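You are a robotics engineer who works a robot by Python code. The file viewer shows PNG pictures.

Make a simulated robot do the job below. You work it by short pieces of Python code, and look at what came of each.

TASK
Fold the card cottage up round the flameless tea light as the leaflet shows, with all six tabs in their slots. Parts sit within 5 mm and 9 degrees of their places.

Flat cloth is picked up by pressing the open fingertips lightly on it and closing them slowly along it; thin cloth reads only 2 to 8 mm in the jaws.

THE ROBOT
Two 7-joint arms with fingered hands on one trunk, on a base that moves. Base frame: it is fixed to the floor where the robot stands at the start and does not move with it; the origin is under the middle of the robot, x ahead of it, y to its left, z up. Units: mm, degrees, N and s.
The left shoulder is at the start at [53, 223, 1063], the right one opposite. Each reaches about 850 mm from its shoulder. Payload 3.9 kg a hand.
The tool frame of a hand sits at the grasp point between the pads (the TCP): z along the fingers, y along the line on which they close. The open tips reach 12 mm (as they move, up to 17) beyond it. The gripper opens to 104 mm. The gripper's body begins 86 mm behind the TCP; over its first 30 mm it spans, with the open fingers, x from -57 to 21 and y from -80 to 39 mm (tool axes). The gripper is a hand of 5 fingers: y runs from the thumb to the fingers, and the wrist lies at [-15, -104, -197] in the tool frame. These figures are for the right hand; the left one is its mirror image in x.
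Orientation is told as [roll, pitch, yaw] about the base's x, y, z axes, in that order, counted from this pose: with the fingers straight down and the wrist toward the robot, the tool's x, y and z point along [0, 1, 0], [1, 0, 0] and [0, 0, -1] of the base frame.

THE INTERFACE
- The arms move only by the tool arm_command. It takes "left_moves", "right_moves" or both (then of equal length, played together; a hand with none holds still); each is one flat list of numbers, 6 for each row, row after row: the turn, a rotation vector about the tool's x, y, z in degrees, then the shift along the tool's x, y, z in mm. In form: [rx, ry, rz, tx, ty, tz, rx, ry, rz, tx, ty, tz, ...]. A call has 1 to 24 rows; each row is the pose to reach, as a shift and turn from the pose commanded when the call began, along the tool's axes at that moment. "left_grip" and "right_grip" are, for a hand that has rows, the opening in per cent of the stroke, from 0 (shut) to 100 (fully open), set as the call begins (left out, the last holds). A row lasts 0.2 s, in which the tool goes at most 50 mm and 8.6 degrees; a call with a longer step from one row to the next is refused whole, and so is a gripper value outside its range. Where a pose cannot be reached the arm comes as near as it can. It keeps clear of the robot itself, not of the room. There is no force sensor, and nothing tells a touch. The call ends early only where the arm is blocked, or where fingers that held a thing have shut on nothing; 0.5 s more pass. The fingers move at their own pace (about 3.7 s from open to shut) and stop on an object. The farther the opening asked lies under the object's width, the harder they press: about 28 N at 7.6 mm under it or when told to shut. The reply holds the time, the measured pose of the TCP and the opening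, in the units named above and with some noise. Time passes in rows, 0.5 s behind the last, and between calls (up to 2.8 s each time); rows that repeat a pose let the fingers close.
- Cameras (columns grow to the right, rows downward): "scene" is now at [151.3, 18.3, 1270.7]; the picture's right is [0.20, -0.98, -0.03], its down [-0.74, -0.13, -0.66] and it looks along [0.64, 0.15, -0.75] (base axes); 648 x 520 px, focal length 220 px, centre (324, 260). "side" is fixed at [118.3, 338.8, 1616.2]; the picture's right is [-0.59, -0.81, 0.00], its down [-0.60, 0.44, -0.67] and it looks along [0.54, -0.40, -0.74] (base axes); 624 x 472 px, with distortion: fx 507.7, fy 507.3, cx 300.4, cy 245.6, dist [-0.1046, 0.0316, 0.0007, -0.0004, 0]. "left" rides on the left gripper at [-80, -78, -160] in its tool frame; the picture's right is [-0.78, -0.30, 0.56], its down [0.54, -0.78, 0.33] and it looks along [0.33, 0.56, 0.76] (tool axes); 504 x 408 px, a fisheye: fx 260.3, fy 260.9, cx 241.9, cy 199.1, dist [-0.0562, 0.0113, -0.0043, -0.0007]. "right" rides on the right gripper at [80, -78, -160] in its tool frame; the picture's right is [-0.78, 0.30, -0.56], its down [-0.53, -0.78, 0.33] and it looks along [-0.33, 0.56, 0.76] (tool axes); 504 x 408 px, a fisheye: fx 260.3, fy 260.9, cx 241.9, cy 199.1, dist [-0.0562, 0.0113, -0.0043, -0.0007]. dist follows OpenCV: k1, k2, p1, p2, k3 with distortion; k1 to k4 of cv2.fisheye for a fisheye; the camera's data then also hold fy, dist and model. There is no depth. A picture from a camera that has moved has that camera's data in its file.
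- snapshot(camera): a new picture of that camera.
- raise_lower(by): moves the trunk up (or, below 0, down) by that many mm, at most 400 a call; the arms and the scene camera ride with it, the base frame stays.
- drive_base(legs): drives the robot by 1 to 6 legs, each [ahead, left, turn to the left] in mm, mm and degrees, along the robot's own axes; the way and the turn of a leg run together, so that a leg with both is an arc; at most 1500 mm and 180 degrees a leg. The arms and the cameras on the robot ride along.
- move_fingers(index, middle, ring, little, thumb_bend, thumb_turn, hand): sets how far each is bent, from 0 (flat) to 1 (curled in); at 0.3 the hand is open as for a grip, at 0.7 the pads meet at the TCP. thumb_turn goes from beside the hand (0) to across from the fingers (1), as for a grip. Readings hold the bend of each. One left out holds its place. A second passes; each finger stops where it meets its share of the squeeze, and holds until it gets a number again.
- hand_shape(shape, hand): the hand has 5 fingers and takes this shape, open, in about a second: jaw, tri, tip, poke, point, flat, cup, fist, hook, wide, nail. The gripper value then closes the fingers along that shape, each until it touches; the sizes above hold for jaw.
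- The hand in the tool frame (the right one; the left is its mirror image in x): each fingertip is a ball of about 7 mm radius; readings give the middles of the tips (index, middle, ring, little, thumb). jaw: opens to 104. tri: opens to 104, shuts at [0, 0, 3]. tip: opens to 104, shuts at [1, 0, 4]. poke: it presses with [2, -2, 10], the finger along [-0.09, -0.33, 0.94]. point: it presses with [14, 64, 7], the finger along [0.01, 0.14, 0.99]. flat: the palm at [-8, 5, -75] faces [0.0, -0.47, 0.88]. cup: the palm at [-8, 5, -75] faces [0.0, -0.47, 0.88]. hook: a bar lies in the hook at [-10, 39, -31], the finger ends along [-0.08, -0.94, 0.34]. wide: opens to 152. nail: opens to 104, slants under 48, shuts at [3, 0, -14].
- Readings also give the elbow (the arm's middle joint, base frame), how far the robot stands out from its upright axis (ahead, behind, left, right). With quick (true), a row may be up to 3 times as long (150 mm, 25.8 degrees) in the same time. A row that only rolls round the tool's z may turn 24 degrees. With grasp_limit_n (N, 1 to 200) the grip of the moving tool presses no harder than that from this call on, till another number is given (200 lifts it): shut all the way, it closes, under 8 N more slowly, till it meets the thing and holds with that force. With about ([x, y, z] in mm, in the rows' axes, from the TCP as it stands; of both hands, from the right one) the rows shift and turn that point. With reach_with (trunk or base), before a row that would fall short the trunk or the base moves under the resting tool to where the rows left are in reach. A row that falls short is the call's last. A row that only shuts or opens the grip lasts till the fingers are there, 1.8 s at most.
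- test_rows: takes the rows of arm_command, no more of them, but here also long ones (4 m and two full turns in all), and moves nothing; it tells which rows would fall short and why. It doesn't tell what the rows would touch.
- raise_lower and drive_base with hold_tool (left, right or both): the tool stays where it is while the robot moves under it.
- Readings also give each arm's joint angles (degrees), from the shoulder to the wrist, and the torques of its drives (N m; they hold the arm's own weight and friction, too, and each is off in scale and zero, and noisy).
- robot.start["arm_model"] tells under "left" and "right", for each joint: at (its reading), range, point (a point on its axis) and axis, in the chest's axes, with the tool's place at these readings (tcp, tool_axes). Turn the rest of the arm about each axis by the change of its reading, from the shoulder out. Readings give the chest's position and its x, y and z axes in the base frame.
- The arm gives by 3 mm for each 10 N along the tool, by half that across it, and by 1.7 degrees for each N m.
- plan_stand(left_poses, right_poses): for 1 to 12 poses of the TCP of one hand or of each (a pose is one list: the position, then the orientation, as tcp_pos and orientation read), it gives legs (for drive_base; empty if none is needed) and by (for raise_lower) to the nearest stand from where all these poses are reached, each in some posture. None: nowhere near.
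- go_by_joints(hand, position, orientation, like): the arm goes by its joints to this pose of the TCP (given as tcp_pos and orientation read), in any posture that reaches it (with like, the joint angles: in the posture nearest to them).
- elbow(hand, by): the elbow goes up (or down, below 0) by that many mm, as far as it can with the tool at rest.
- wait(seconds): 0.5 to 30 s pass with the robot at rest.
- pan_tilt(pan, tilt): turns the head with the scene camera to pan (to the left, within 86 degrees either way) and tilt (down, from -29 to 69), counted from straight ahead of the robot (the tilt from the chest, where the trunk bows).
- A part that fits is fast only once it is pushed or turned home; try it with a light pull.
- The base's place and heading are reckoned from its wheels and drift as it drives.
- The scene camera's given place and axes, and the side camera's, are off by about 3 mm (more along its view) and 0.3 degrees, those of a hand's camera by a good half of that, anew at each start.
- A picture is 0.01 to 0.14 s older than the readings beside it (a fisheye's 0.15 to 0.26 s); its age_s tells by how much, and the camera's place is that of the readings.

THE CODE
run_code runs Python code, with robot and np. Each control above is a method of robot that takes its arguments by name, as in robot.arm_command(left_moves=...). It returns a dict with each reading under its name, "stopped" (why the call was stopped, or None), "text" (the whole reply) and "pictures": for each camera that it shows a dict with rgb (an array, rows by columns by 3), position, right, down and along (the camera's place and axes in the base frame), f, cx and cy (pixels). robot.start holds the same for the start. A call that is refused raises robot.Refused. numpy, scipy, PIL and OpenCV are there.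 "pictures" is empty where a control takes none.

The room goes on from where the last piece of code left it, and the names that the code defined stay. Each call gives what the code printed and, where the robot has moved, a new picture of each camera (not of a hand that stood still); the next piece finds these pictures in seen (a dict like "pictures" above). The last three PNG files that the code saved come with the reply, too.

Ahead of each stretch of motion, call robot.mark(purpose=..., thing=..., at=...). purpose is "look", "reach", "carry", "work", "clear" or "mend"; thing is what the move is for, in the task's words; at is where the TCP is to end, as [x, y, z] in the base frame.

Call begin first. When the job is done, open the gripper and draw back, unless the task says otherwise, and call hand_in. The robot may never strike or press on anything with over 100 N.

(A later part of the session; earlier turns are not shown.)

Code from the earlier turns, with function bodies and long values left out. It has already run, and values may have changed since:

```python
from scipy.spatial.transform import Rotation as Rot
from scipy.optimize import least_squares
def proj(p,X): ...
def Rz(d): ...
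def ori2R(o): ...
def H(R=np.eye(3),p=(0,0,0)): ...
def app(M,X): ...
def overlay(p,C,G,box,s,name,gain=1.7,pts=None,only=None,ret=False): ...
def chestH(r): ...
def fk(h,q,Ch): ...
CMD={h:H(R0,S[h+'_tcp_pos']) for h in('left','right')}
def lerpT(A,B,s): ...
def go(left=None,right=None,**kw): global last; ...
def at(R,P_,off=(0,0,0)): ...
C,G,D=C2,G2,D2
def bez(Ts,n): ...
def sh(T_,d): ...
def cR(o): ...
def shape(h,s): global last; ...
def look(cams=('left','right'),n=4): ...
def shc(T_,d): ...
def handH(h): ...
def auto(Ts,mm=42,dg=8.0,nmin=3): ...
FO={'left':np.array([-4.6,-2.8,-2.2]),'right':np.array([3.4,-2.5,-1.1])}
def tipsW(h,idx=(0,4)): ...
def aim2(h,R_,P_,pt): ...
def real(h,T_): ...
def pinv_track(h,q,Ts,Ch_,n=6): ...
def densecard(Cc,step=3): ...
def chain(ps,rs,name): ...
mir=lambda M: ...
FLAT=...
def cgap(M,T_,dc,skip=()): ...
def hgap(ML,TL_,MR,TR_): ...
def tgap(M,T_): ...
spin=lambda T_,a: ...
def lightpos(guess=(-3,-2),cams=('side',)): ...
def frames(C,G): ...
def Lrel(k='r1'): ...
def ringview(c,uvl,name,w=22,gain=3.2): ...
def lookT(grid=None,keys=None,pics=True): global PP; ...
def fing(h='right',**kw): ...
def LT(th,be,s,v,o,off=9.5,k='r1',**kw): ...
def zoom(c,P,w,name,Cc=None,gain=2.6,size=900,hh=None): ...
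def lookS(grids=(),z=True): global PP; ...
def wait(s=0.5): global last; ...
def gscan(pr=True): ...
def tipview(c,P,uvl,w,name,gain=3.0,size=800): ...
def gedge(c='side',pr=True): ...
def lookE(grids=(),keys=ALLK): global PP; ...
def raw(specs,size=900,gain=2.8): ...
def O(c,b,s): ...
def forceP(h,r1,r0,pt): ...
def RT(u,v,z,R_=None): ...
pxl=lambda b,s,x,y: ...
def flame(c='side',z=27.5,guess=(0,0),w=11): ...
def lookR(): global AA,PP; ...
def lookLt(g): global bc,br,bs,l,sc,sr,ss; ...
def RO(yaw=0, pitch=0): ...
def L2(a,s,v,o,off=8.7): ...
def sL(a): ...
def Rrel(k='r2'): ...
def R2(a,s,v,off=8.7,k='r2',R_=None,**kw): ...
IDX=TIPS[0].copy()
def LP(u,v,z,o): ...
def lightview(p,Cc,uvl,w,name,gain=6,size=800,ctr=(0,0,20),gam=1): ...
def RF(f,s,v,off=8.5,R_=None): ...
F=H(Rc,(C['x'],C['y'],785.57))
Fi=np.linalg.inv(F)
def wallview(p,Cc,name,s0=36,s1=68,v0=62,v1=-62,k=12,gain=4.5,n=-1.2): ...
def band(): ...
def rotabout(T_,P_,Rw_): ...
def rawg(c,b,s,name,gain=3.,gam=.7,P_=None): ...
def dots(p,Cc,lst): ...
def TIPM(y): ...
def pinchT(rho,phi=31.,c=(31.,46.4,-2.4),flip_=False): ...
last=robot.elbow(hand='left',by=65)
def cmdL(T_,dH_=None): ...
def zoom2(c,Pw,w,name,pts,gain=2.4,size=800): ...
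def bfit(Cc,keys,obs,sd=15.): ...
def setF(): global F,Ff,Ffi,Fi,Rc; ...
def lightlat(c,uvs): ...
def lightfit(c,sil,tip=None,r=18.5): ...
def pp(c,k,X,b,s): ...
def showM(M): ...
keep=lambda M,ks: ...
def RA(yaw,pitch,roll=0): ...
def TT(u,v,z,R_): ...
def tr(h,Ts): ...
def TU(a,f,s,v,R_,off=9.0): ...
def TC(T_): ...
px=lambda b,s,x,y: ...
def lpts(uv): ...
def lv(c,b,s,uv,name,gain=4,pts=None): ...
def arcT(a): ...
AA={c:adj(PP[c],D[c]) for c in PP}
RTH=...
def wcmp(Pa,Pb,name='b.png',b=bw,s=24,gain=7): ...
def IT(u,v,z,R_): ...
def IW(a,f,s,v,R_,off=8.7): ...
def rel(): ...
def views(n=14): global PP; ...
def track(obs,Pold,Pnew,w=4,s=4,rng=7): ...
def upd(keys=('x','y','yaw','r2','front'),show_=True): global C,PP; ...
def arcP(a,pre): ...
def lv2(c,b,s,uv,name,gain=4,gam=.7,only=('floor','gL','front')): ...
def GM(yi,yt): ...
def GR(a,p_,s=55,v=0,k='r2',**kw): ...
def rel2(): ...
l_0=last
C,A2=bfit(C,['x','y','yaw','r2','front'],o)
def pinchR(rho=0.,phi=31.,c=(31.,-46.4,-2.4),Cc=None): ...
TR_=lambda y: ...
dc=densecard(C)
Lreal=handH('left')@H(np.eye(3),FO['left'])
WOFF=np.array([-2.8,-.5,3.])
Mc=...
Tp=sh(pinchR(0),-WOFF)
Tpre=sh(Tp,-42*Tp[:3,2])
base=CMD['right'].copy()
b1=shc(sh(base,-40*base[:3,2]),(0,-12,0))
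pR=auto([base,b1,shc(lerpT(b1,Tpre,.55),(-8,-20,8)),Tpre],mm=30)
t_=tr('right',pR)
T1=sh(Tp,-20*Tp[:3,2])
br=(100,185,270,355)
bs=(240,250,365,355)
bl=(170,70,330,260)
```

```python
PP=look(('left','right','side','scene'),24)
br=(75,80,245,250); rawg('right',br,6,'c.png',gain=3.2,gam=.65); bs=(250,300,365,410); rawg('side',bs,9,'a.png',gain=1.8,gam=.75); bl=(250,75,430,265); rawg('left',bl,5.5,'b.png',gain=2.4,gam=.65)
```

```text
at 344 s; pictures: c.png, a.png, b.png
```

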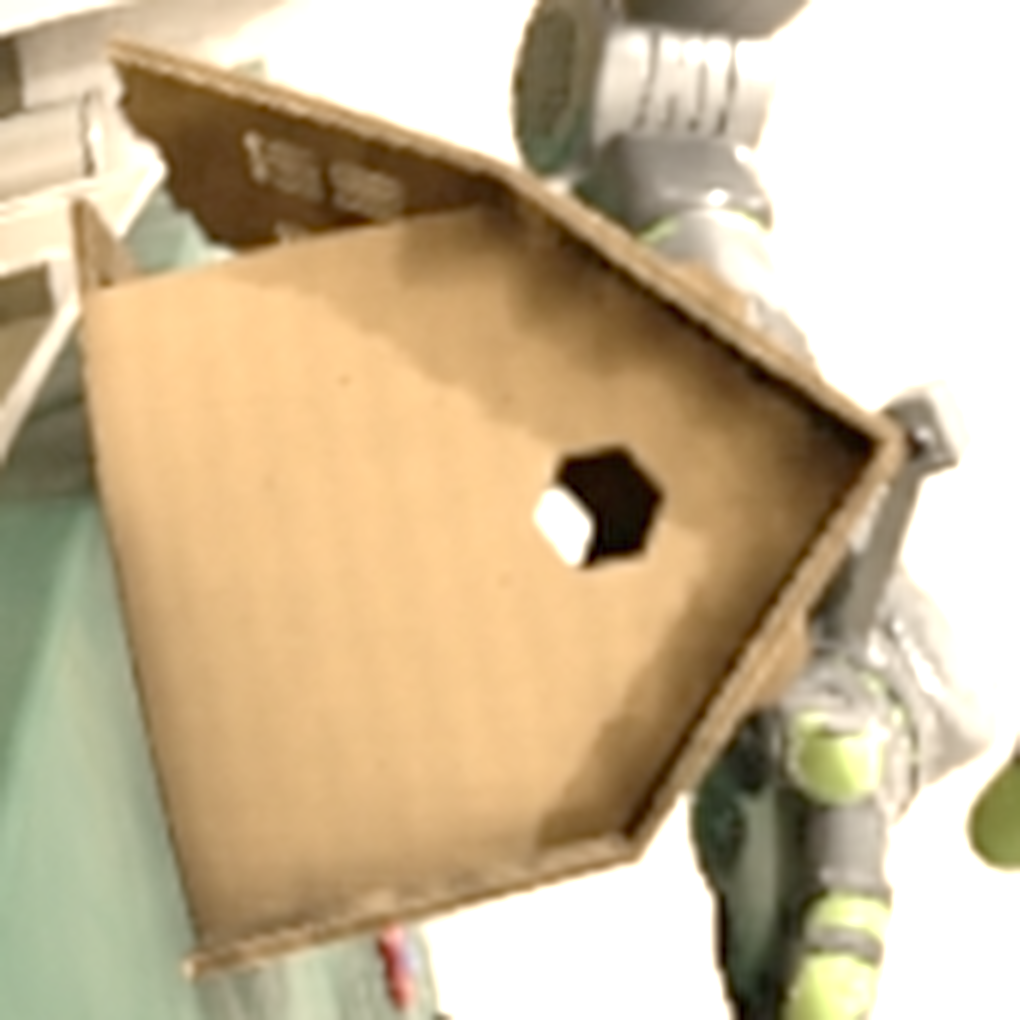

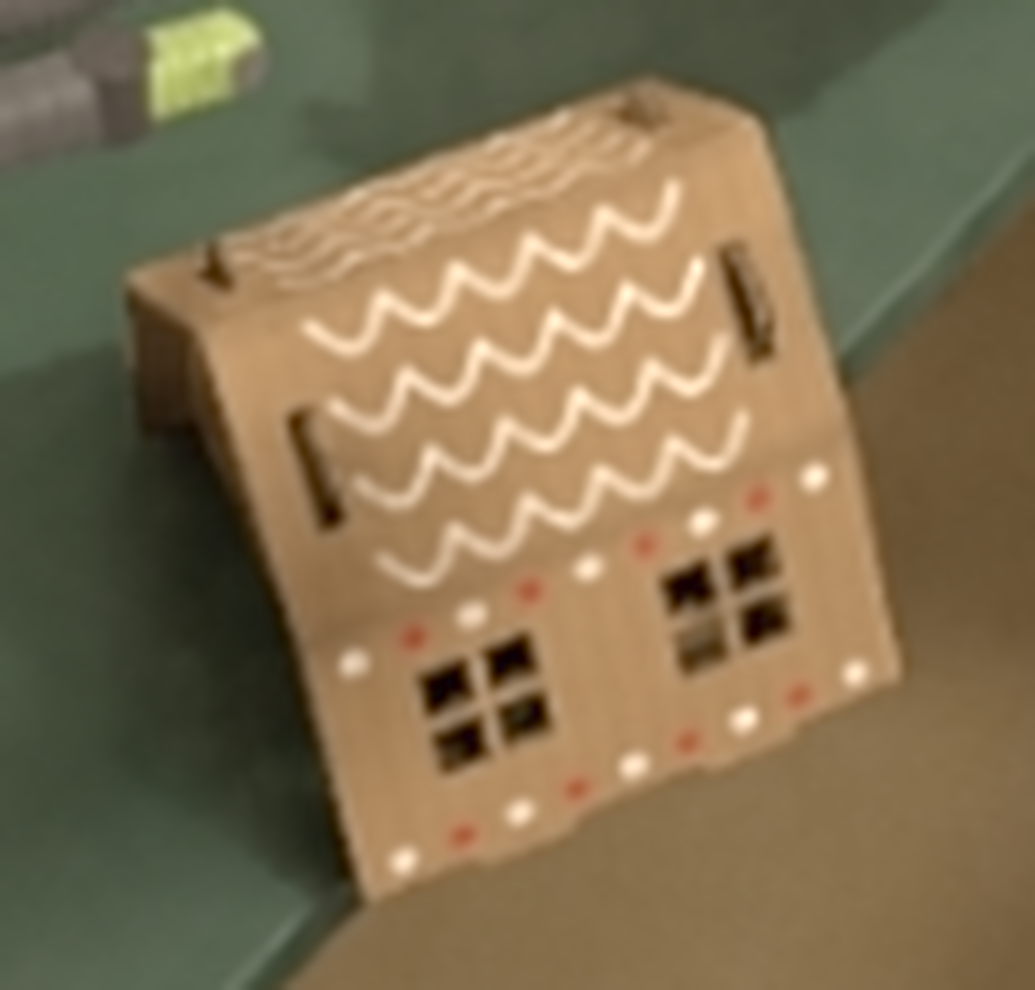

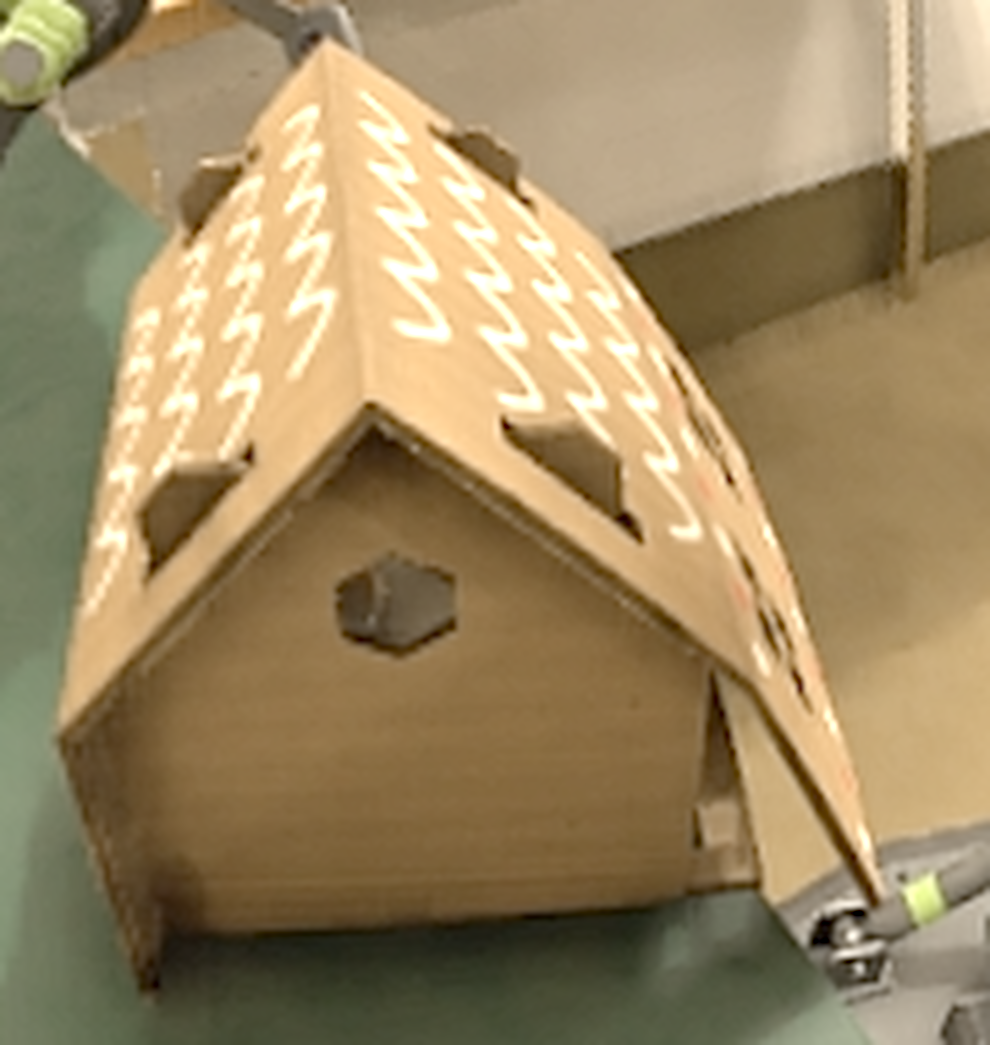

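```python
s_=O('side',bs,9); l_=O('left',bl,5.5); r_=O('right',br,6)
o=[s_('front',(6.7,v,-1.2),x,y) for v,x,y in [(48.3,353,663),(24.2,471,614),(0,589,568),(-24.2,703,521),(-48.3,815,476)]]+[s_('front',(52.8,v,-1.2),x,y) for v,x,y in [(48.3,404,860),(24.2,520,812),(0,634,765),(-24.2,745,718),(-48.3,854,673)]]+[s_('r1',(0,57.5,-1.2),124,275),s_('r1',(0,-57.5,-1.2),650,74)]
o+=[l_('floor',(-56.5,44.2,1.2),761,880),l_('back',(0,57.5,0),147,992),l_('gL',(65.3,0,-1.2),396,605),l_('front',(58.6,57.5,0),882,906),l_('r2',(0,57.5,0),371,404),l_('r1',(0,57.5,0),62,742),l_('r2',(0,-57.5,-1.2),330,38)]
o+=[r_('floor',(-56.5,-44.2,0),76,200),r_('back',(0,-57.5,0),186,972),r_('gR',(65.3,0,-1.2),597,506),r_('front',(58.6,-57.5,0),112,48),r_('r2',(0,-57.5,0),899,432),r_('r1',(0,-57.5,0),636,853)]
C.update(x=505.,y=50.)
C,A2=bfit(C,['x','y','yaw','r2','front'],o); setF(); AA.update(A2)
bw=(304,167,340,203); rawg('left',bw,25,'b.png',gain=6,gam=.7)
print('corners',app(F,[[-56.5,44,0],[-56.5,-44,0],[44,57,0],[44,-57,0]]).round(0).tolist(),'edge x',[452+(90-y)*.2226 for y in (110,20)])
print('L',app(Fi,tipsW('left',(0,1,2,3,4))).round(0).tolist(),'R',app(Fi,tipsW('right',(0,4))).round(0).tolist(),'Lcam',app(Fi,np.array(AA['left']['position'])).round(0))
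lv2('left',bw,20,(0,0),'a.png',gain=5)
```

```text
{'x': 499.8, 'y': 53.5, 'yaw': -12.2, 'r2': 89.8, 'front': 16.4} [ 0.  -0.2  0.  -0.  -0.1 -0.1  0.   0.1  0.1  0.  -0.1 -0.2 -0.2 -0.1 -0.2 -0.1 -0.  -0.   0.1 -0.1 -0.  -0.1  0.1  0.6  0.5 -0.2  0.7  0.5  0.6  1.3 -0.6
 -0.1 -0.7 -0.1 -0.2 -1.3 -0.1 -0.2 -0.7  0.1  0.6 -1.5 -0.2 -0.2 -0.2 -0.7  0.1  1.9  0.3  0.1]
corners [[454.0, 108.0, 786.0], [435.0, 22.0, 786.0], [555.0, 100.0, 786.0], [531.0, -11.0, 786.0]] edge x [447.548, 467.582]
L [[89.0, -3.0, 92.0], [111.0, -10.0, 81.0], [129.0, 7.0, 75.0], [142.0, 38.0, 72.0], [52.0, 31.0, 111.0]] R [[52.0, -58.0, 110.0], [87.0, -85.0, 72.0]] Lcam [ -5. 181. 185.]
at 344 s; pictures: b.png, a.png
```

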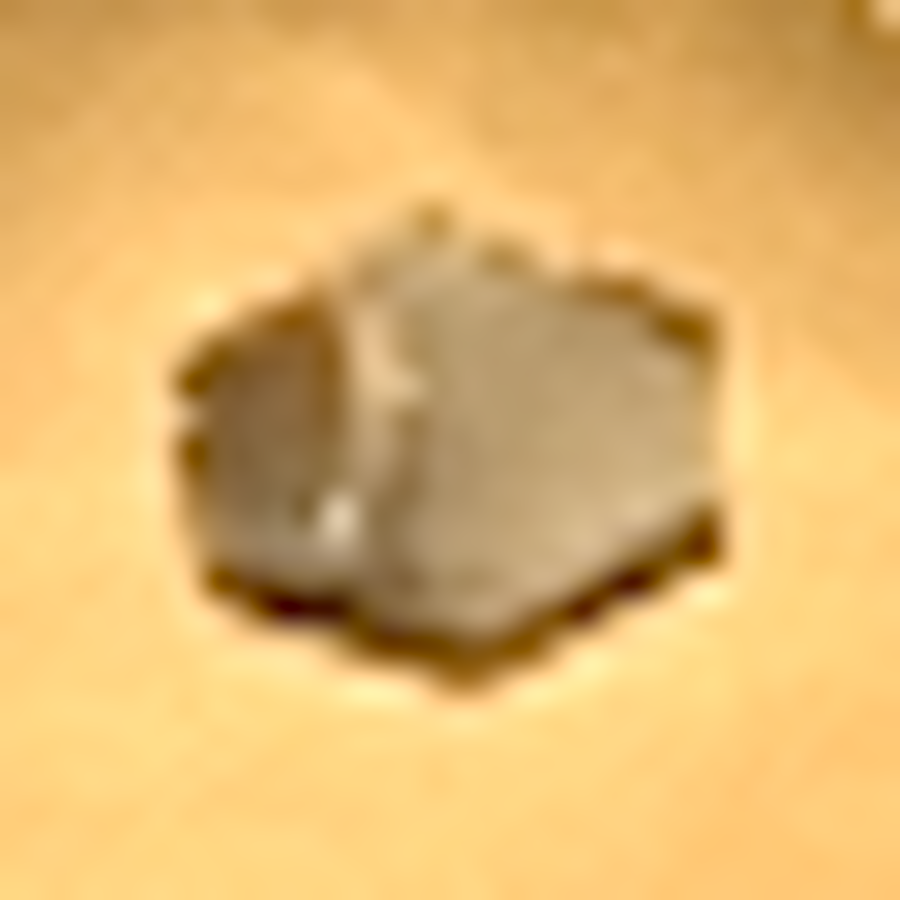

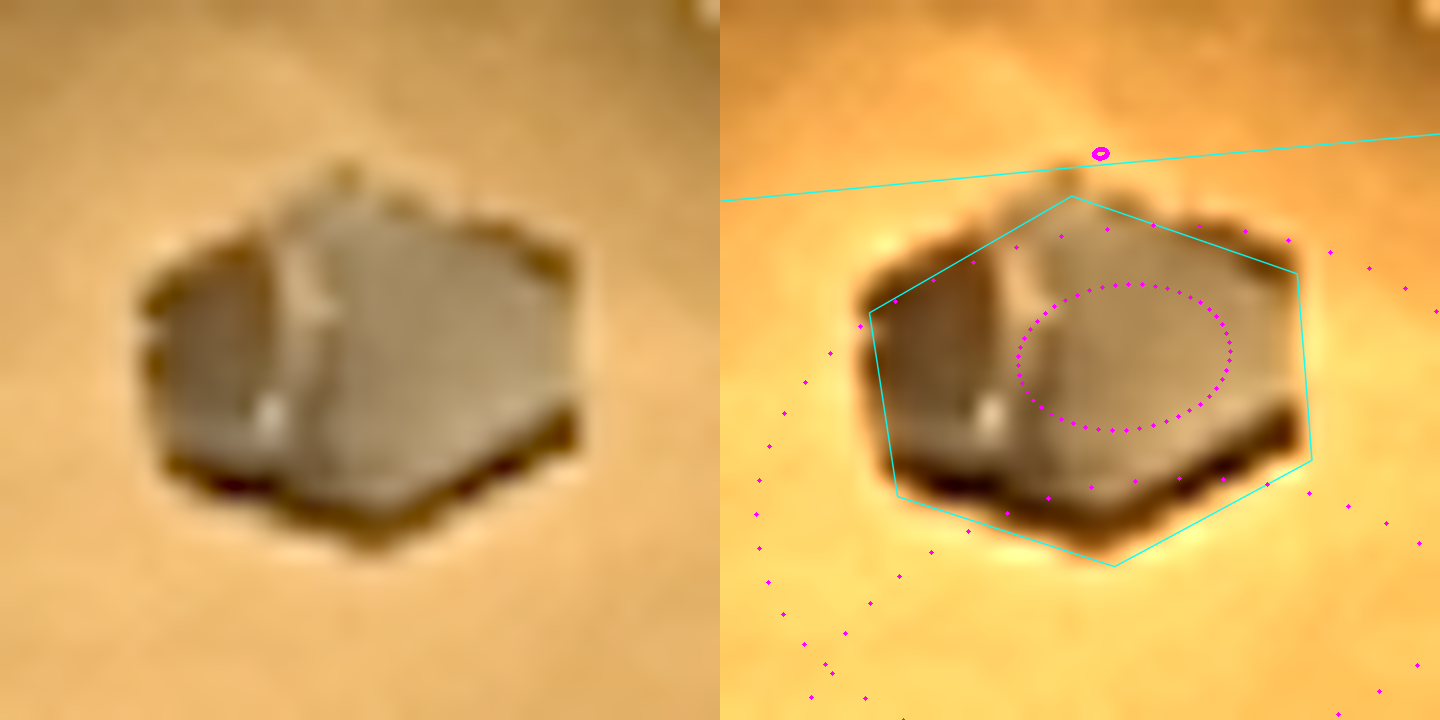

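```python
dc=densecard(C); Cdst=dict(C,x=603.,y=85.,yaw=-7.)
Fd=H(Rz(Cdst['yaw']),(Cdst['x'],Cdst['y'],785.57))
Lw=aim2('left',Rz(Cdst['yaw'])@ori2R((-30,-16,-86)),app(Fd,[12,30,150]),IDX)
Tp=sh(pinchR(0),-WOFF); T1=sh(Tp,-20*Tp[:3,2]); base=CMD['right'].copy()
pR=bez([base,shc(base,(-10,-30,0)),shc(T1,(5,-32,2)),T1],9)
bL=CMD['left'].copy(); pL=bez([bL,sh(bL,(10,0,50)),Lw],9)
for a,b_ in zip(pR,pL): print(cgap(TR_(29),sh(a,WOFF),dc),tgap(TR_(29),sh(a,WOFF)),cgap(FLAT,real('left',b_),dc),tgap(FLAT,real('left',b_)))
t_=tr('right',pR); t2=tr('left',pL); print(t_[:60],t2[:60]); q=pinv_track('right',last['right_joint angles'],pR,chestH(last))[-1]; print(q.round(0),fk('right',q,chestH(last))[1][3].round(0)); q=pinv_track('left',last['left_joint angles'],pL,chestH(last))[-1]; print(q.round(0),fk('left',q,chestH(last))[1][3].round(0))
```

```text
(26.8, 'idx0', 'gR') (41, 'wrist0', 77, 'thumb0') (31.5, 'thumb0', 'gL') (73, 'lit0', 142, 'mid0')
(24.1, 'idx0', 'r1') (41, 'wrist0', 83, 'thumb0') (41.4, 'thumb0', 'gL') (83, 'lit0', 147, 'palmL0')
(17.3, 'idx0', 'r1') (42, 'wrist0', 95, 'thumb0') (52.8, 'thumb0', 'gL') (94, 'lit0', 147, 'palmL0')
(11.1, 'idx0', 'r2') (66, 'thumb0', 113, 'thumb0') (64.5, 'thumb0', 'gL') (103, 'lit0', 145, 'palmL0')
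(14.7, 'idx0', 'r2') (66, 'thumb0', 132, 'thumb0') (77.5, 'idx0', 'gL') (110, 'lit0', 141, 'palmL0')
(21.0, 'idx0', 'r2') (66, 'thumb0', 148, 'thumb0') (81.9, 'idx0', 'gL') (114, 'lit0', 135, 'palmL0')
(23.2, 'idx0', 'gR') (66, 'thumb0', 158, 'thumb0') (87.7, 'idx0', 'gL') (116, 'lit0', 130, 'palmL0')
(18.2, 'thumb0', 'r2') (65, 'thumb0', 162, 'wrist0') (93.2, 'idx0', 'gL') (117, 'lit0', 126, 'palmL0')
(15.8, 'thumb0', 'r2') (65, 'thumb0', 162, 'wrist0') (95.5, 'idx0', 'gL') (117, 'lit0', 125, 'palmL0')
every row is in reach
right fingertips at the last pose, as  every row is in reach
left fingertips at the last pose, as n
[ 47.  52. -69. 125. -19.  26.  28.] [ 260. -480.  897.]
[  74.   47.  -55.   66.  129. -103.  -55.] [456. 422. 974.]
at 344 s; pictures: scene, side
```

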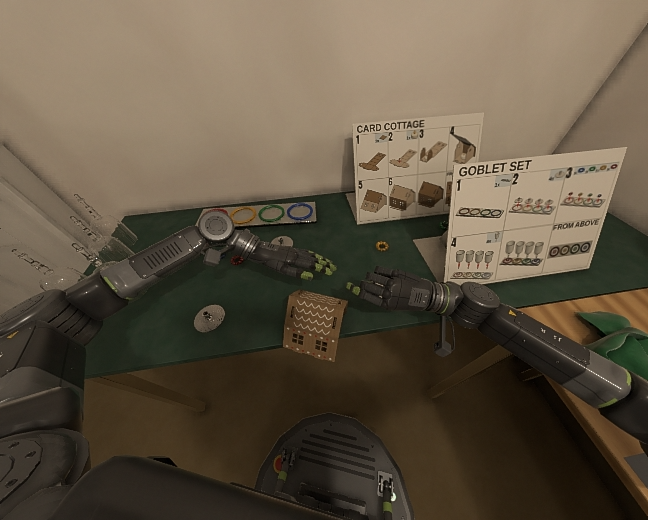

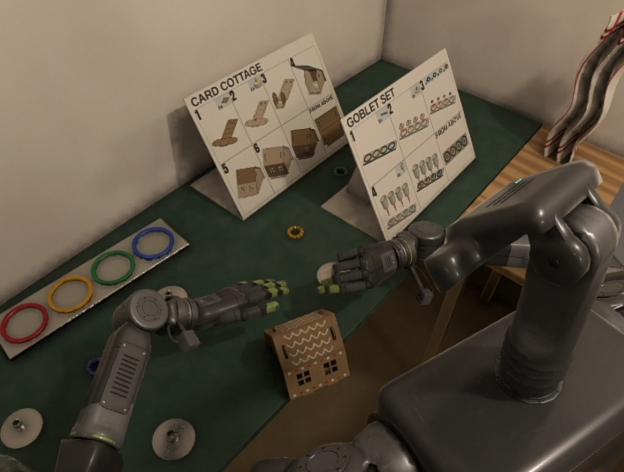

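```python
Cdst=dict(C,x=600.,y=88.,yaw=0.); Fd=H(Rz(Cdst['yaw']),(Cdst['x'],Cdst['y'],785.57))
print('dest',tgap(TR_(12),pinchR(0,Cc=Cdst)))
Lw=aim2('left',Rz(Cdst['yaw'])@ori2R((-30,-16,-85)),app(Fd,[12,30,150]),IDX)
pR=bez([base,shc(base,(-8,-36,0)),shc(T1,(8,-40,2)),T1],9); pL=bez([bL,sh(bL,(10,0,50)),Lw],9)
robot.mark(purpose='mend',thing='card cottage',at=Tp[:3,3].tolist())
go(right=pR,left=pL)
PP=look(('left','right','side'),16)
br=(110,180,280,350); rawg('right',br,6,'c.png',gain=3.2,gam=.65); rawg('side',bs,9,'a.png',gain=1.8,gam=.75); bl=(240,100,400,260); rawg('left',bl,6,'b.png',gain=2.4,gam=.65)
```

```text
dest (0, 'cam1', 38, 'wrist0')
t 346.0 stopped None
left tcp [607.2, 201.3, 879.7] [-30.1, -16.3, -85.1] err [-1.18 -2.5   2.79 -0.31  0.07 -0.13] open 0.2
   q [68.7, 54.8, -52.5, 78.0, 131.4, -93.1, -49.0] tau [15.15, 5.44, 5.9, 2.32, 1.09, 0.14, -0.07]
   bend [0.0, 0.0, 0.0, 0.0, 0.7, 0.0] tips [[-10.9, 95.7, -25.4], [10.8, 106.8, -18.6], [33.1, 97.9, -24.4], [54.6, 74.8, -36.5], [-40.8, 55.9, -46.8]]
right tcp [458.3, -6.7, 874.4] [-65.7, -39.3, 132.3] err [ 0.22 -1.48  0.23 -0.12 -0.22 -0.1 ] open 43.2
   q [46.3, 52.5, -68.3, 125.6, -19.0, 26.2, 28.2] tau [5.84, 3.03, 4.32, 3.12, 0.16, 0.54, 0.11]
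   bend [0.52, 0.93, 0.95, 0.96, 0.53, 1.0] tips [[-0.3, 28.4, 4.2], [-8.6, -4.4, -46.9], [-25.0, -7.2, -54.9], [-36.4, -8.2, -61.2], [0.8, -30.3, 3.0]]
at 346 s; pictures: scene, right, left, side, c.png, a.png, b.png
```

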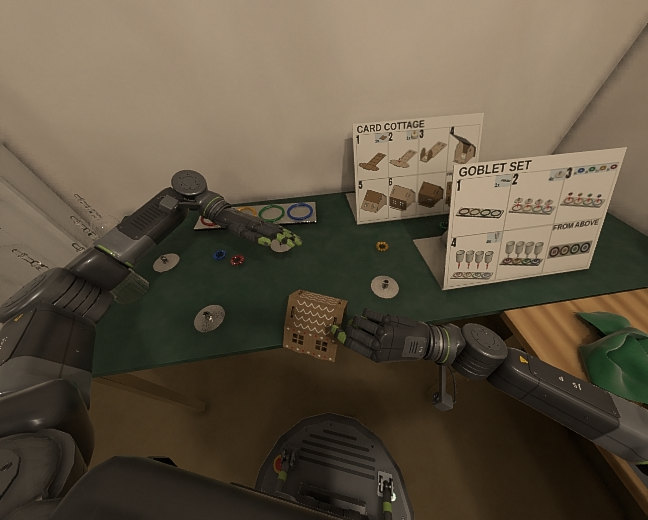

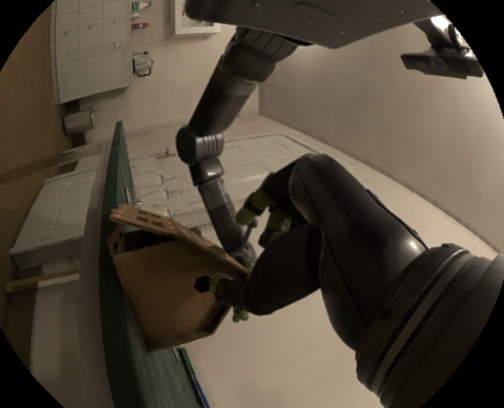

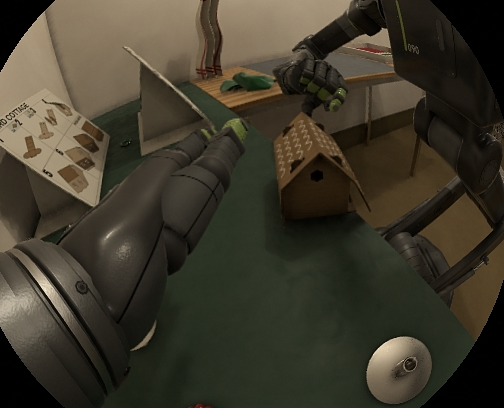

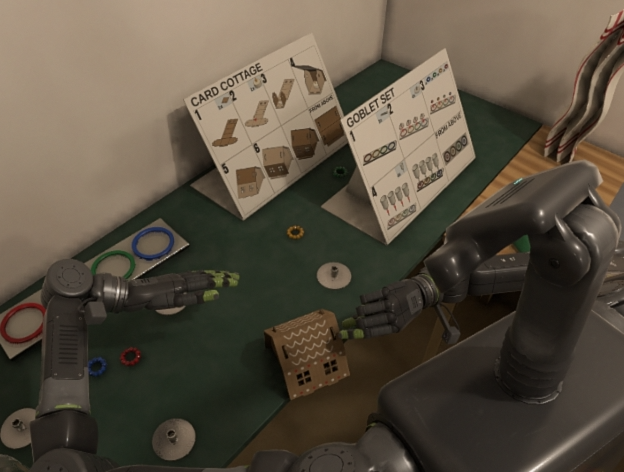

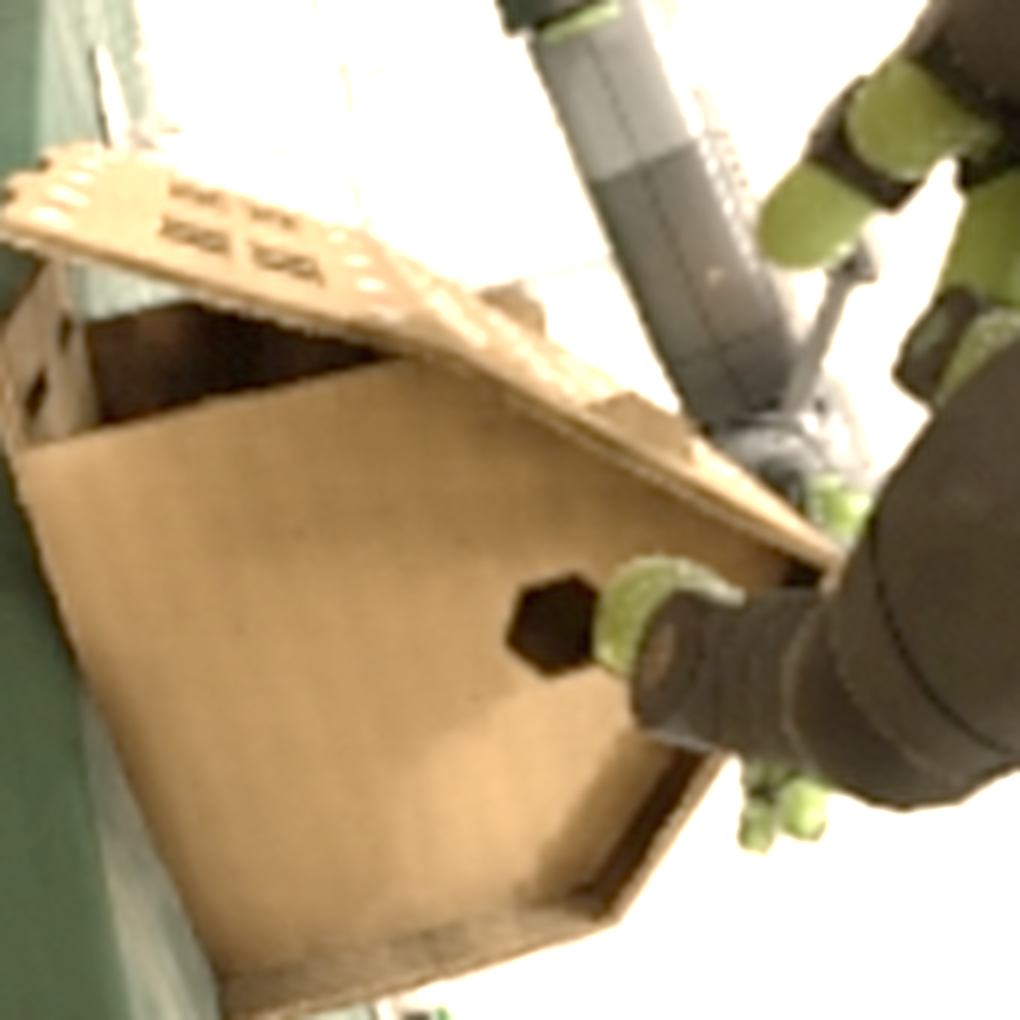

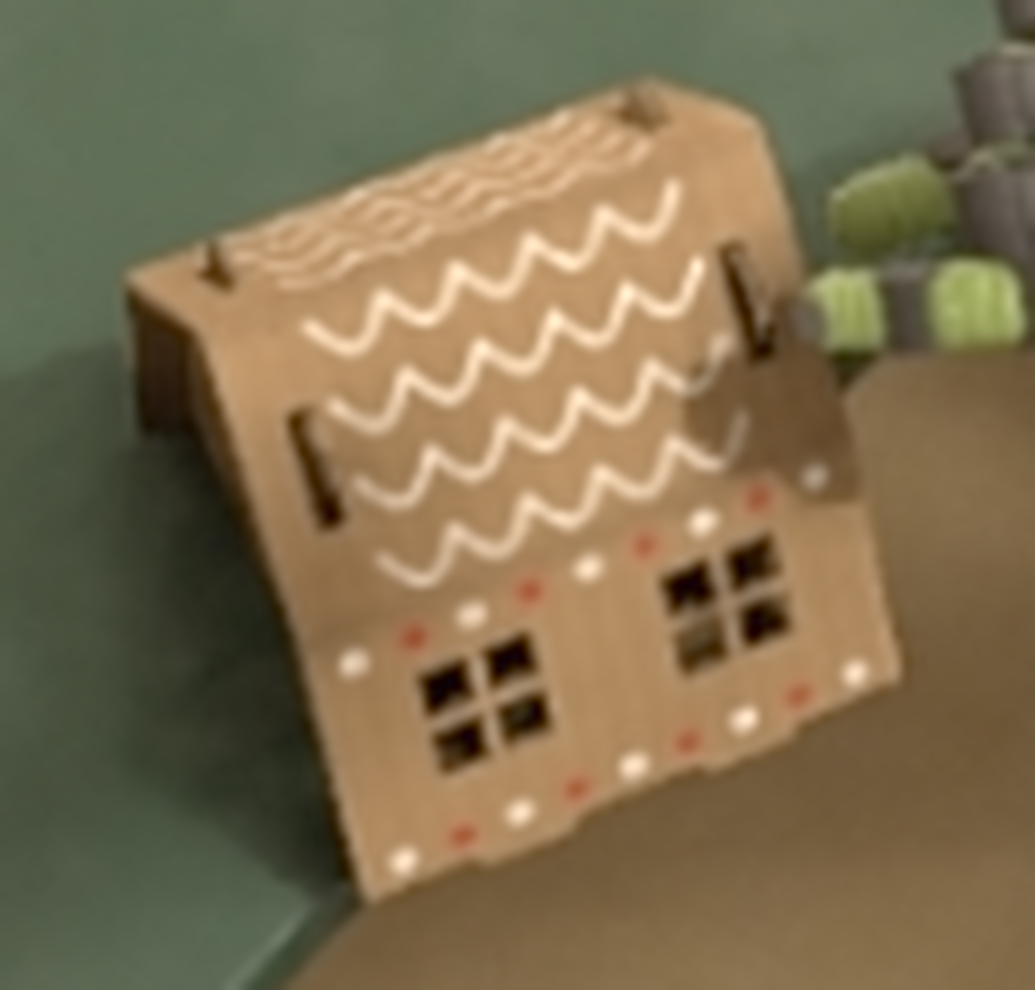

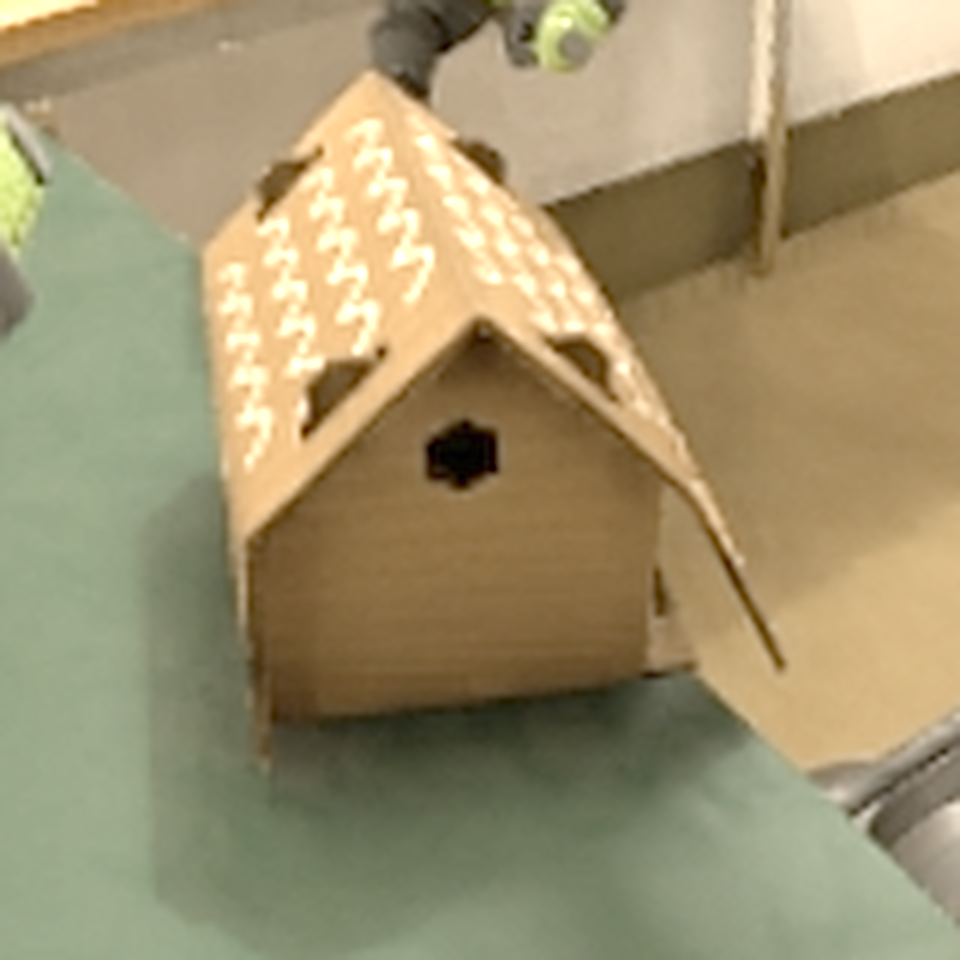

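```python
l_=O('left',bl,6); r_=O('right',br,6)
o=[x for x in o if x[0]=='side']
o+=[l_('floor',(-56.5,44.2,1.2),697,664),l_('back',(0,57.5,0),263,765),l_('gL',(65.3,0,-1.2),463,454),l_('front',(58.6,57.5,0),783,667),l_('r2',(0,57.5,0),481,319),l_('r1',(0,57.5,0),245,542),l_('r2',(0,-57.5,-1.2),369,69)]
o+=[r_('gR',(65.3,0,-1.2),561,624),r_('r1',(0,-57.5,0),611,918),r_('floor',(-42.6,-45.4,2.4),24,449),r_('front',(52.8,-48.3,-1.2),44,217),r_('front',(6.7,-48.3,-1.2),391,314),r_('floor',(-42.6,43,2.4),84,322),r_('back',(0,-57.5,0),222,1025)]
C,A2=bfit(C,['x','y','yaw','r2','front'],o); setF(); AA.update(A2)
M=np.linalg.inv(frames(C,G)['r2']); tps=np.array(last['right_fingertips'])[[0,4]]
print('cam',app(M,tipsW('right',(0,4))).round(1).tolist(),'cmd+WOFF',app(M@sh(CMD['right'],WOFF),tps).round(1).tolist())
def tri(obs_):
    s=least_squares(lambda X:np.concatenate([proj(AA[c],X)-uv for c,uv in obs_]),app(F,[-40,-50,100])); return s.x,s.fun.round(1)
X,e=tri([('left',px(bl,6,566,42)),('right',px(br,6,806,226)),('side',px(bs,9,832,312))]); print('idx tri',app(M,X).round(1),e)
X,e=tri([('right',px(br,6,650,607)),('side',px(bs,9,866,212))]); print('th tri',app(M,X).round(1),e)
overlay(AA['right'],C,G,br,6,'c.png',3,pts=tipsW('right',(0,4)),only=('gR','r2','front'))
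for d in [(600,88,0),(595,92,-3)]: print(tgap(TR_(12),pinchR(6,Cc=dict(C,x=d[0],y=d[1],yaw=d[2]))))
```

```text
{'x': 499.7, 'y': 53.7, 'yaw': -11.9, 'r2': 90.5, 'front': 15.3} [ 0.1 -0.2  0.  -0.  -0.1 -0.1 -0.1 -0.1 -0.  -0.1  0.1 -0.1 -0.1 -0.  -0.1 -0.1  0.  -0.1  0.1 -0.2 -0.1  0.1 -0.1  0.6 -0.3 -0.4  0.6 -0.5  0.2  0.8 -0.3
  0.3 -0.7 -0.6  0.4  0.1  0.1  0.1 -1.4 -0.4  0.6  0.3  0.2 -0.6  1.  -0.1  0.1  0.3 -0.9 -0.1  0.2  0.3]
cam [[28.8, -51.3, -38.0], [30.6, -78.9, 13.8]] cmd+WOFF [[30.4, -50.8, -36.9], [32.2, -78.3, 15.0]]
idx tri [ 27.1 -48.9 -38.3] [-0.7  0.2 -0.3 -0.6 -0.  -0.7]
th tri [ 29.9 -76.7  13.3] [ 0.4  0.3 -0.1  1.3]
(14, 'cam1', 34, 'wrist0')
(14, 'cam1', 49, 'wrist0')
at 346 s; pictures: c.png
```

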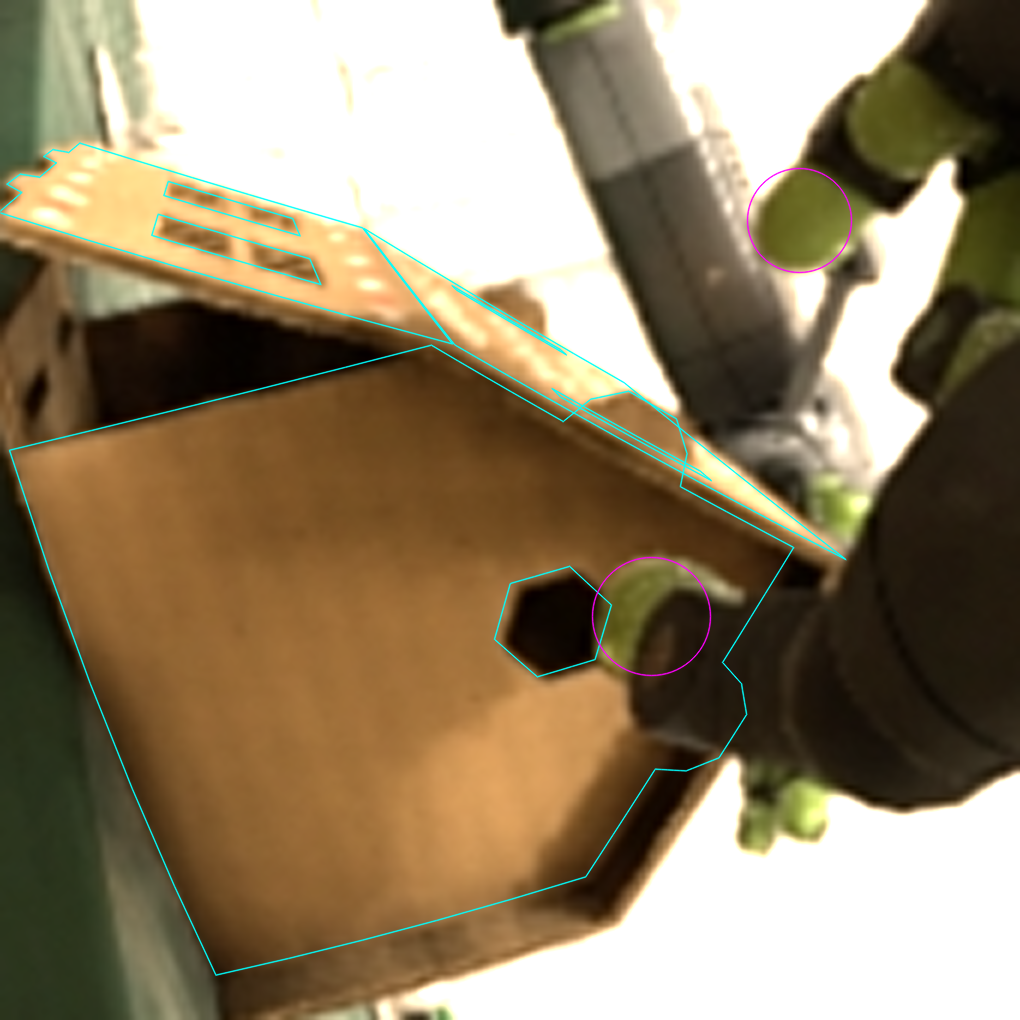

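```python
WOFF2=WOFF+frames(C,G)['r2'][:3,:3]@np.array([-2.1,.5,-1.3])
Tp=sh(pinchR(6,c=(31.5,-47.8,-1.3)),-WOFF2)
go(right=bez([CMD['right'],Tp],6),right_grip=28)
PP=look(('left','right','side'),16)
br=(120,170,290,350); rawg('right',br,6,'c.png',gain=3.2,gam=.65); rawg('side',bs,9,'a.png',gain=1.8,gam=.75); rawg('left',bl,6,'b.png',gain=2.4,gam=.65)
```

```text
t 347.7 stopped None
left tcp [607.0, 201.3, 879.4] [-30.2, -16.2, -85.0] err [-1.38 -2.5   2.49 -0.22  0.17 -0.06] open 0.2
   q [68.7, 54.8, -52.5, 78.1, 131.4, -93.1, -48.9] tau [15.35, 5.34, 6.16, 1.98, 1.2, 0.13, -0.14]
   bend [0.0, 0.0, 0.0, 0.0, 0.7, 0.0] tips [[-10.9, 95.7, -25.4], [10.8, 106.8, -18.6], [33.1, 97.9, -24.4], [54.6, 74.8, -36.5], [-40.8, 55.9, -46.8]]
right tcp [469.0, 8.7, 865.3] [-60.3, -39.3, 132.7] err [ 0.9  -0.33  1.09  0.12 -0.26 -0.17] open 27.3
   q [54.2, 49.1, -74.2, 121.3, -20.9, 27.8, 35.3] tau [7.62, 2.34, 4.75, 3.15, 0.2, 0.31, 0.16]
   bend [0.58, 0.93, 0.95, 0.96, 0.6, 1.0] tips [[0.2, 22.0, 3.8], [-8.6, -4.4, -46.9], [-24.2, -7.0, -56.5], [-36.2, -8.5, -62.1], [1.0, -22.0, 3.2]]
at 348 s; pictures: scene, right, side, c.png, a.png, b.png
```

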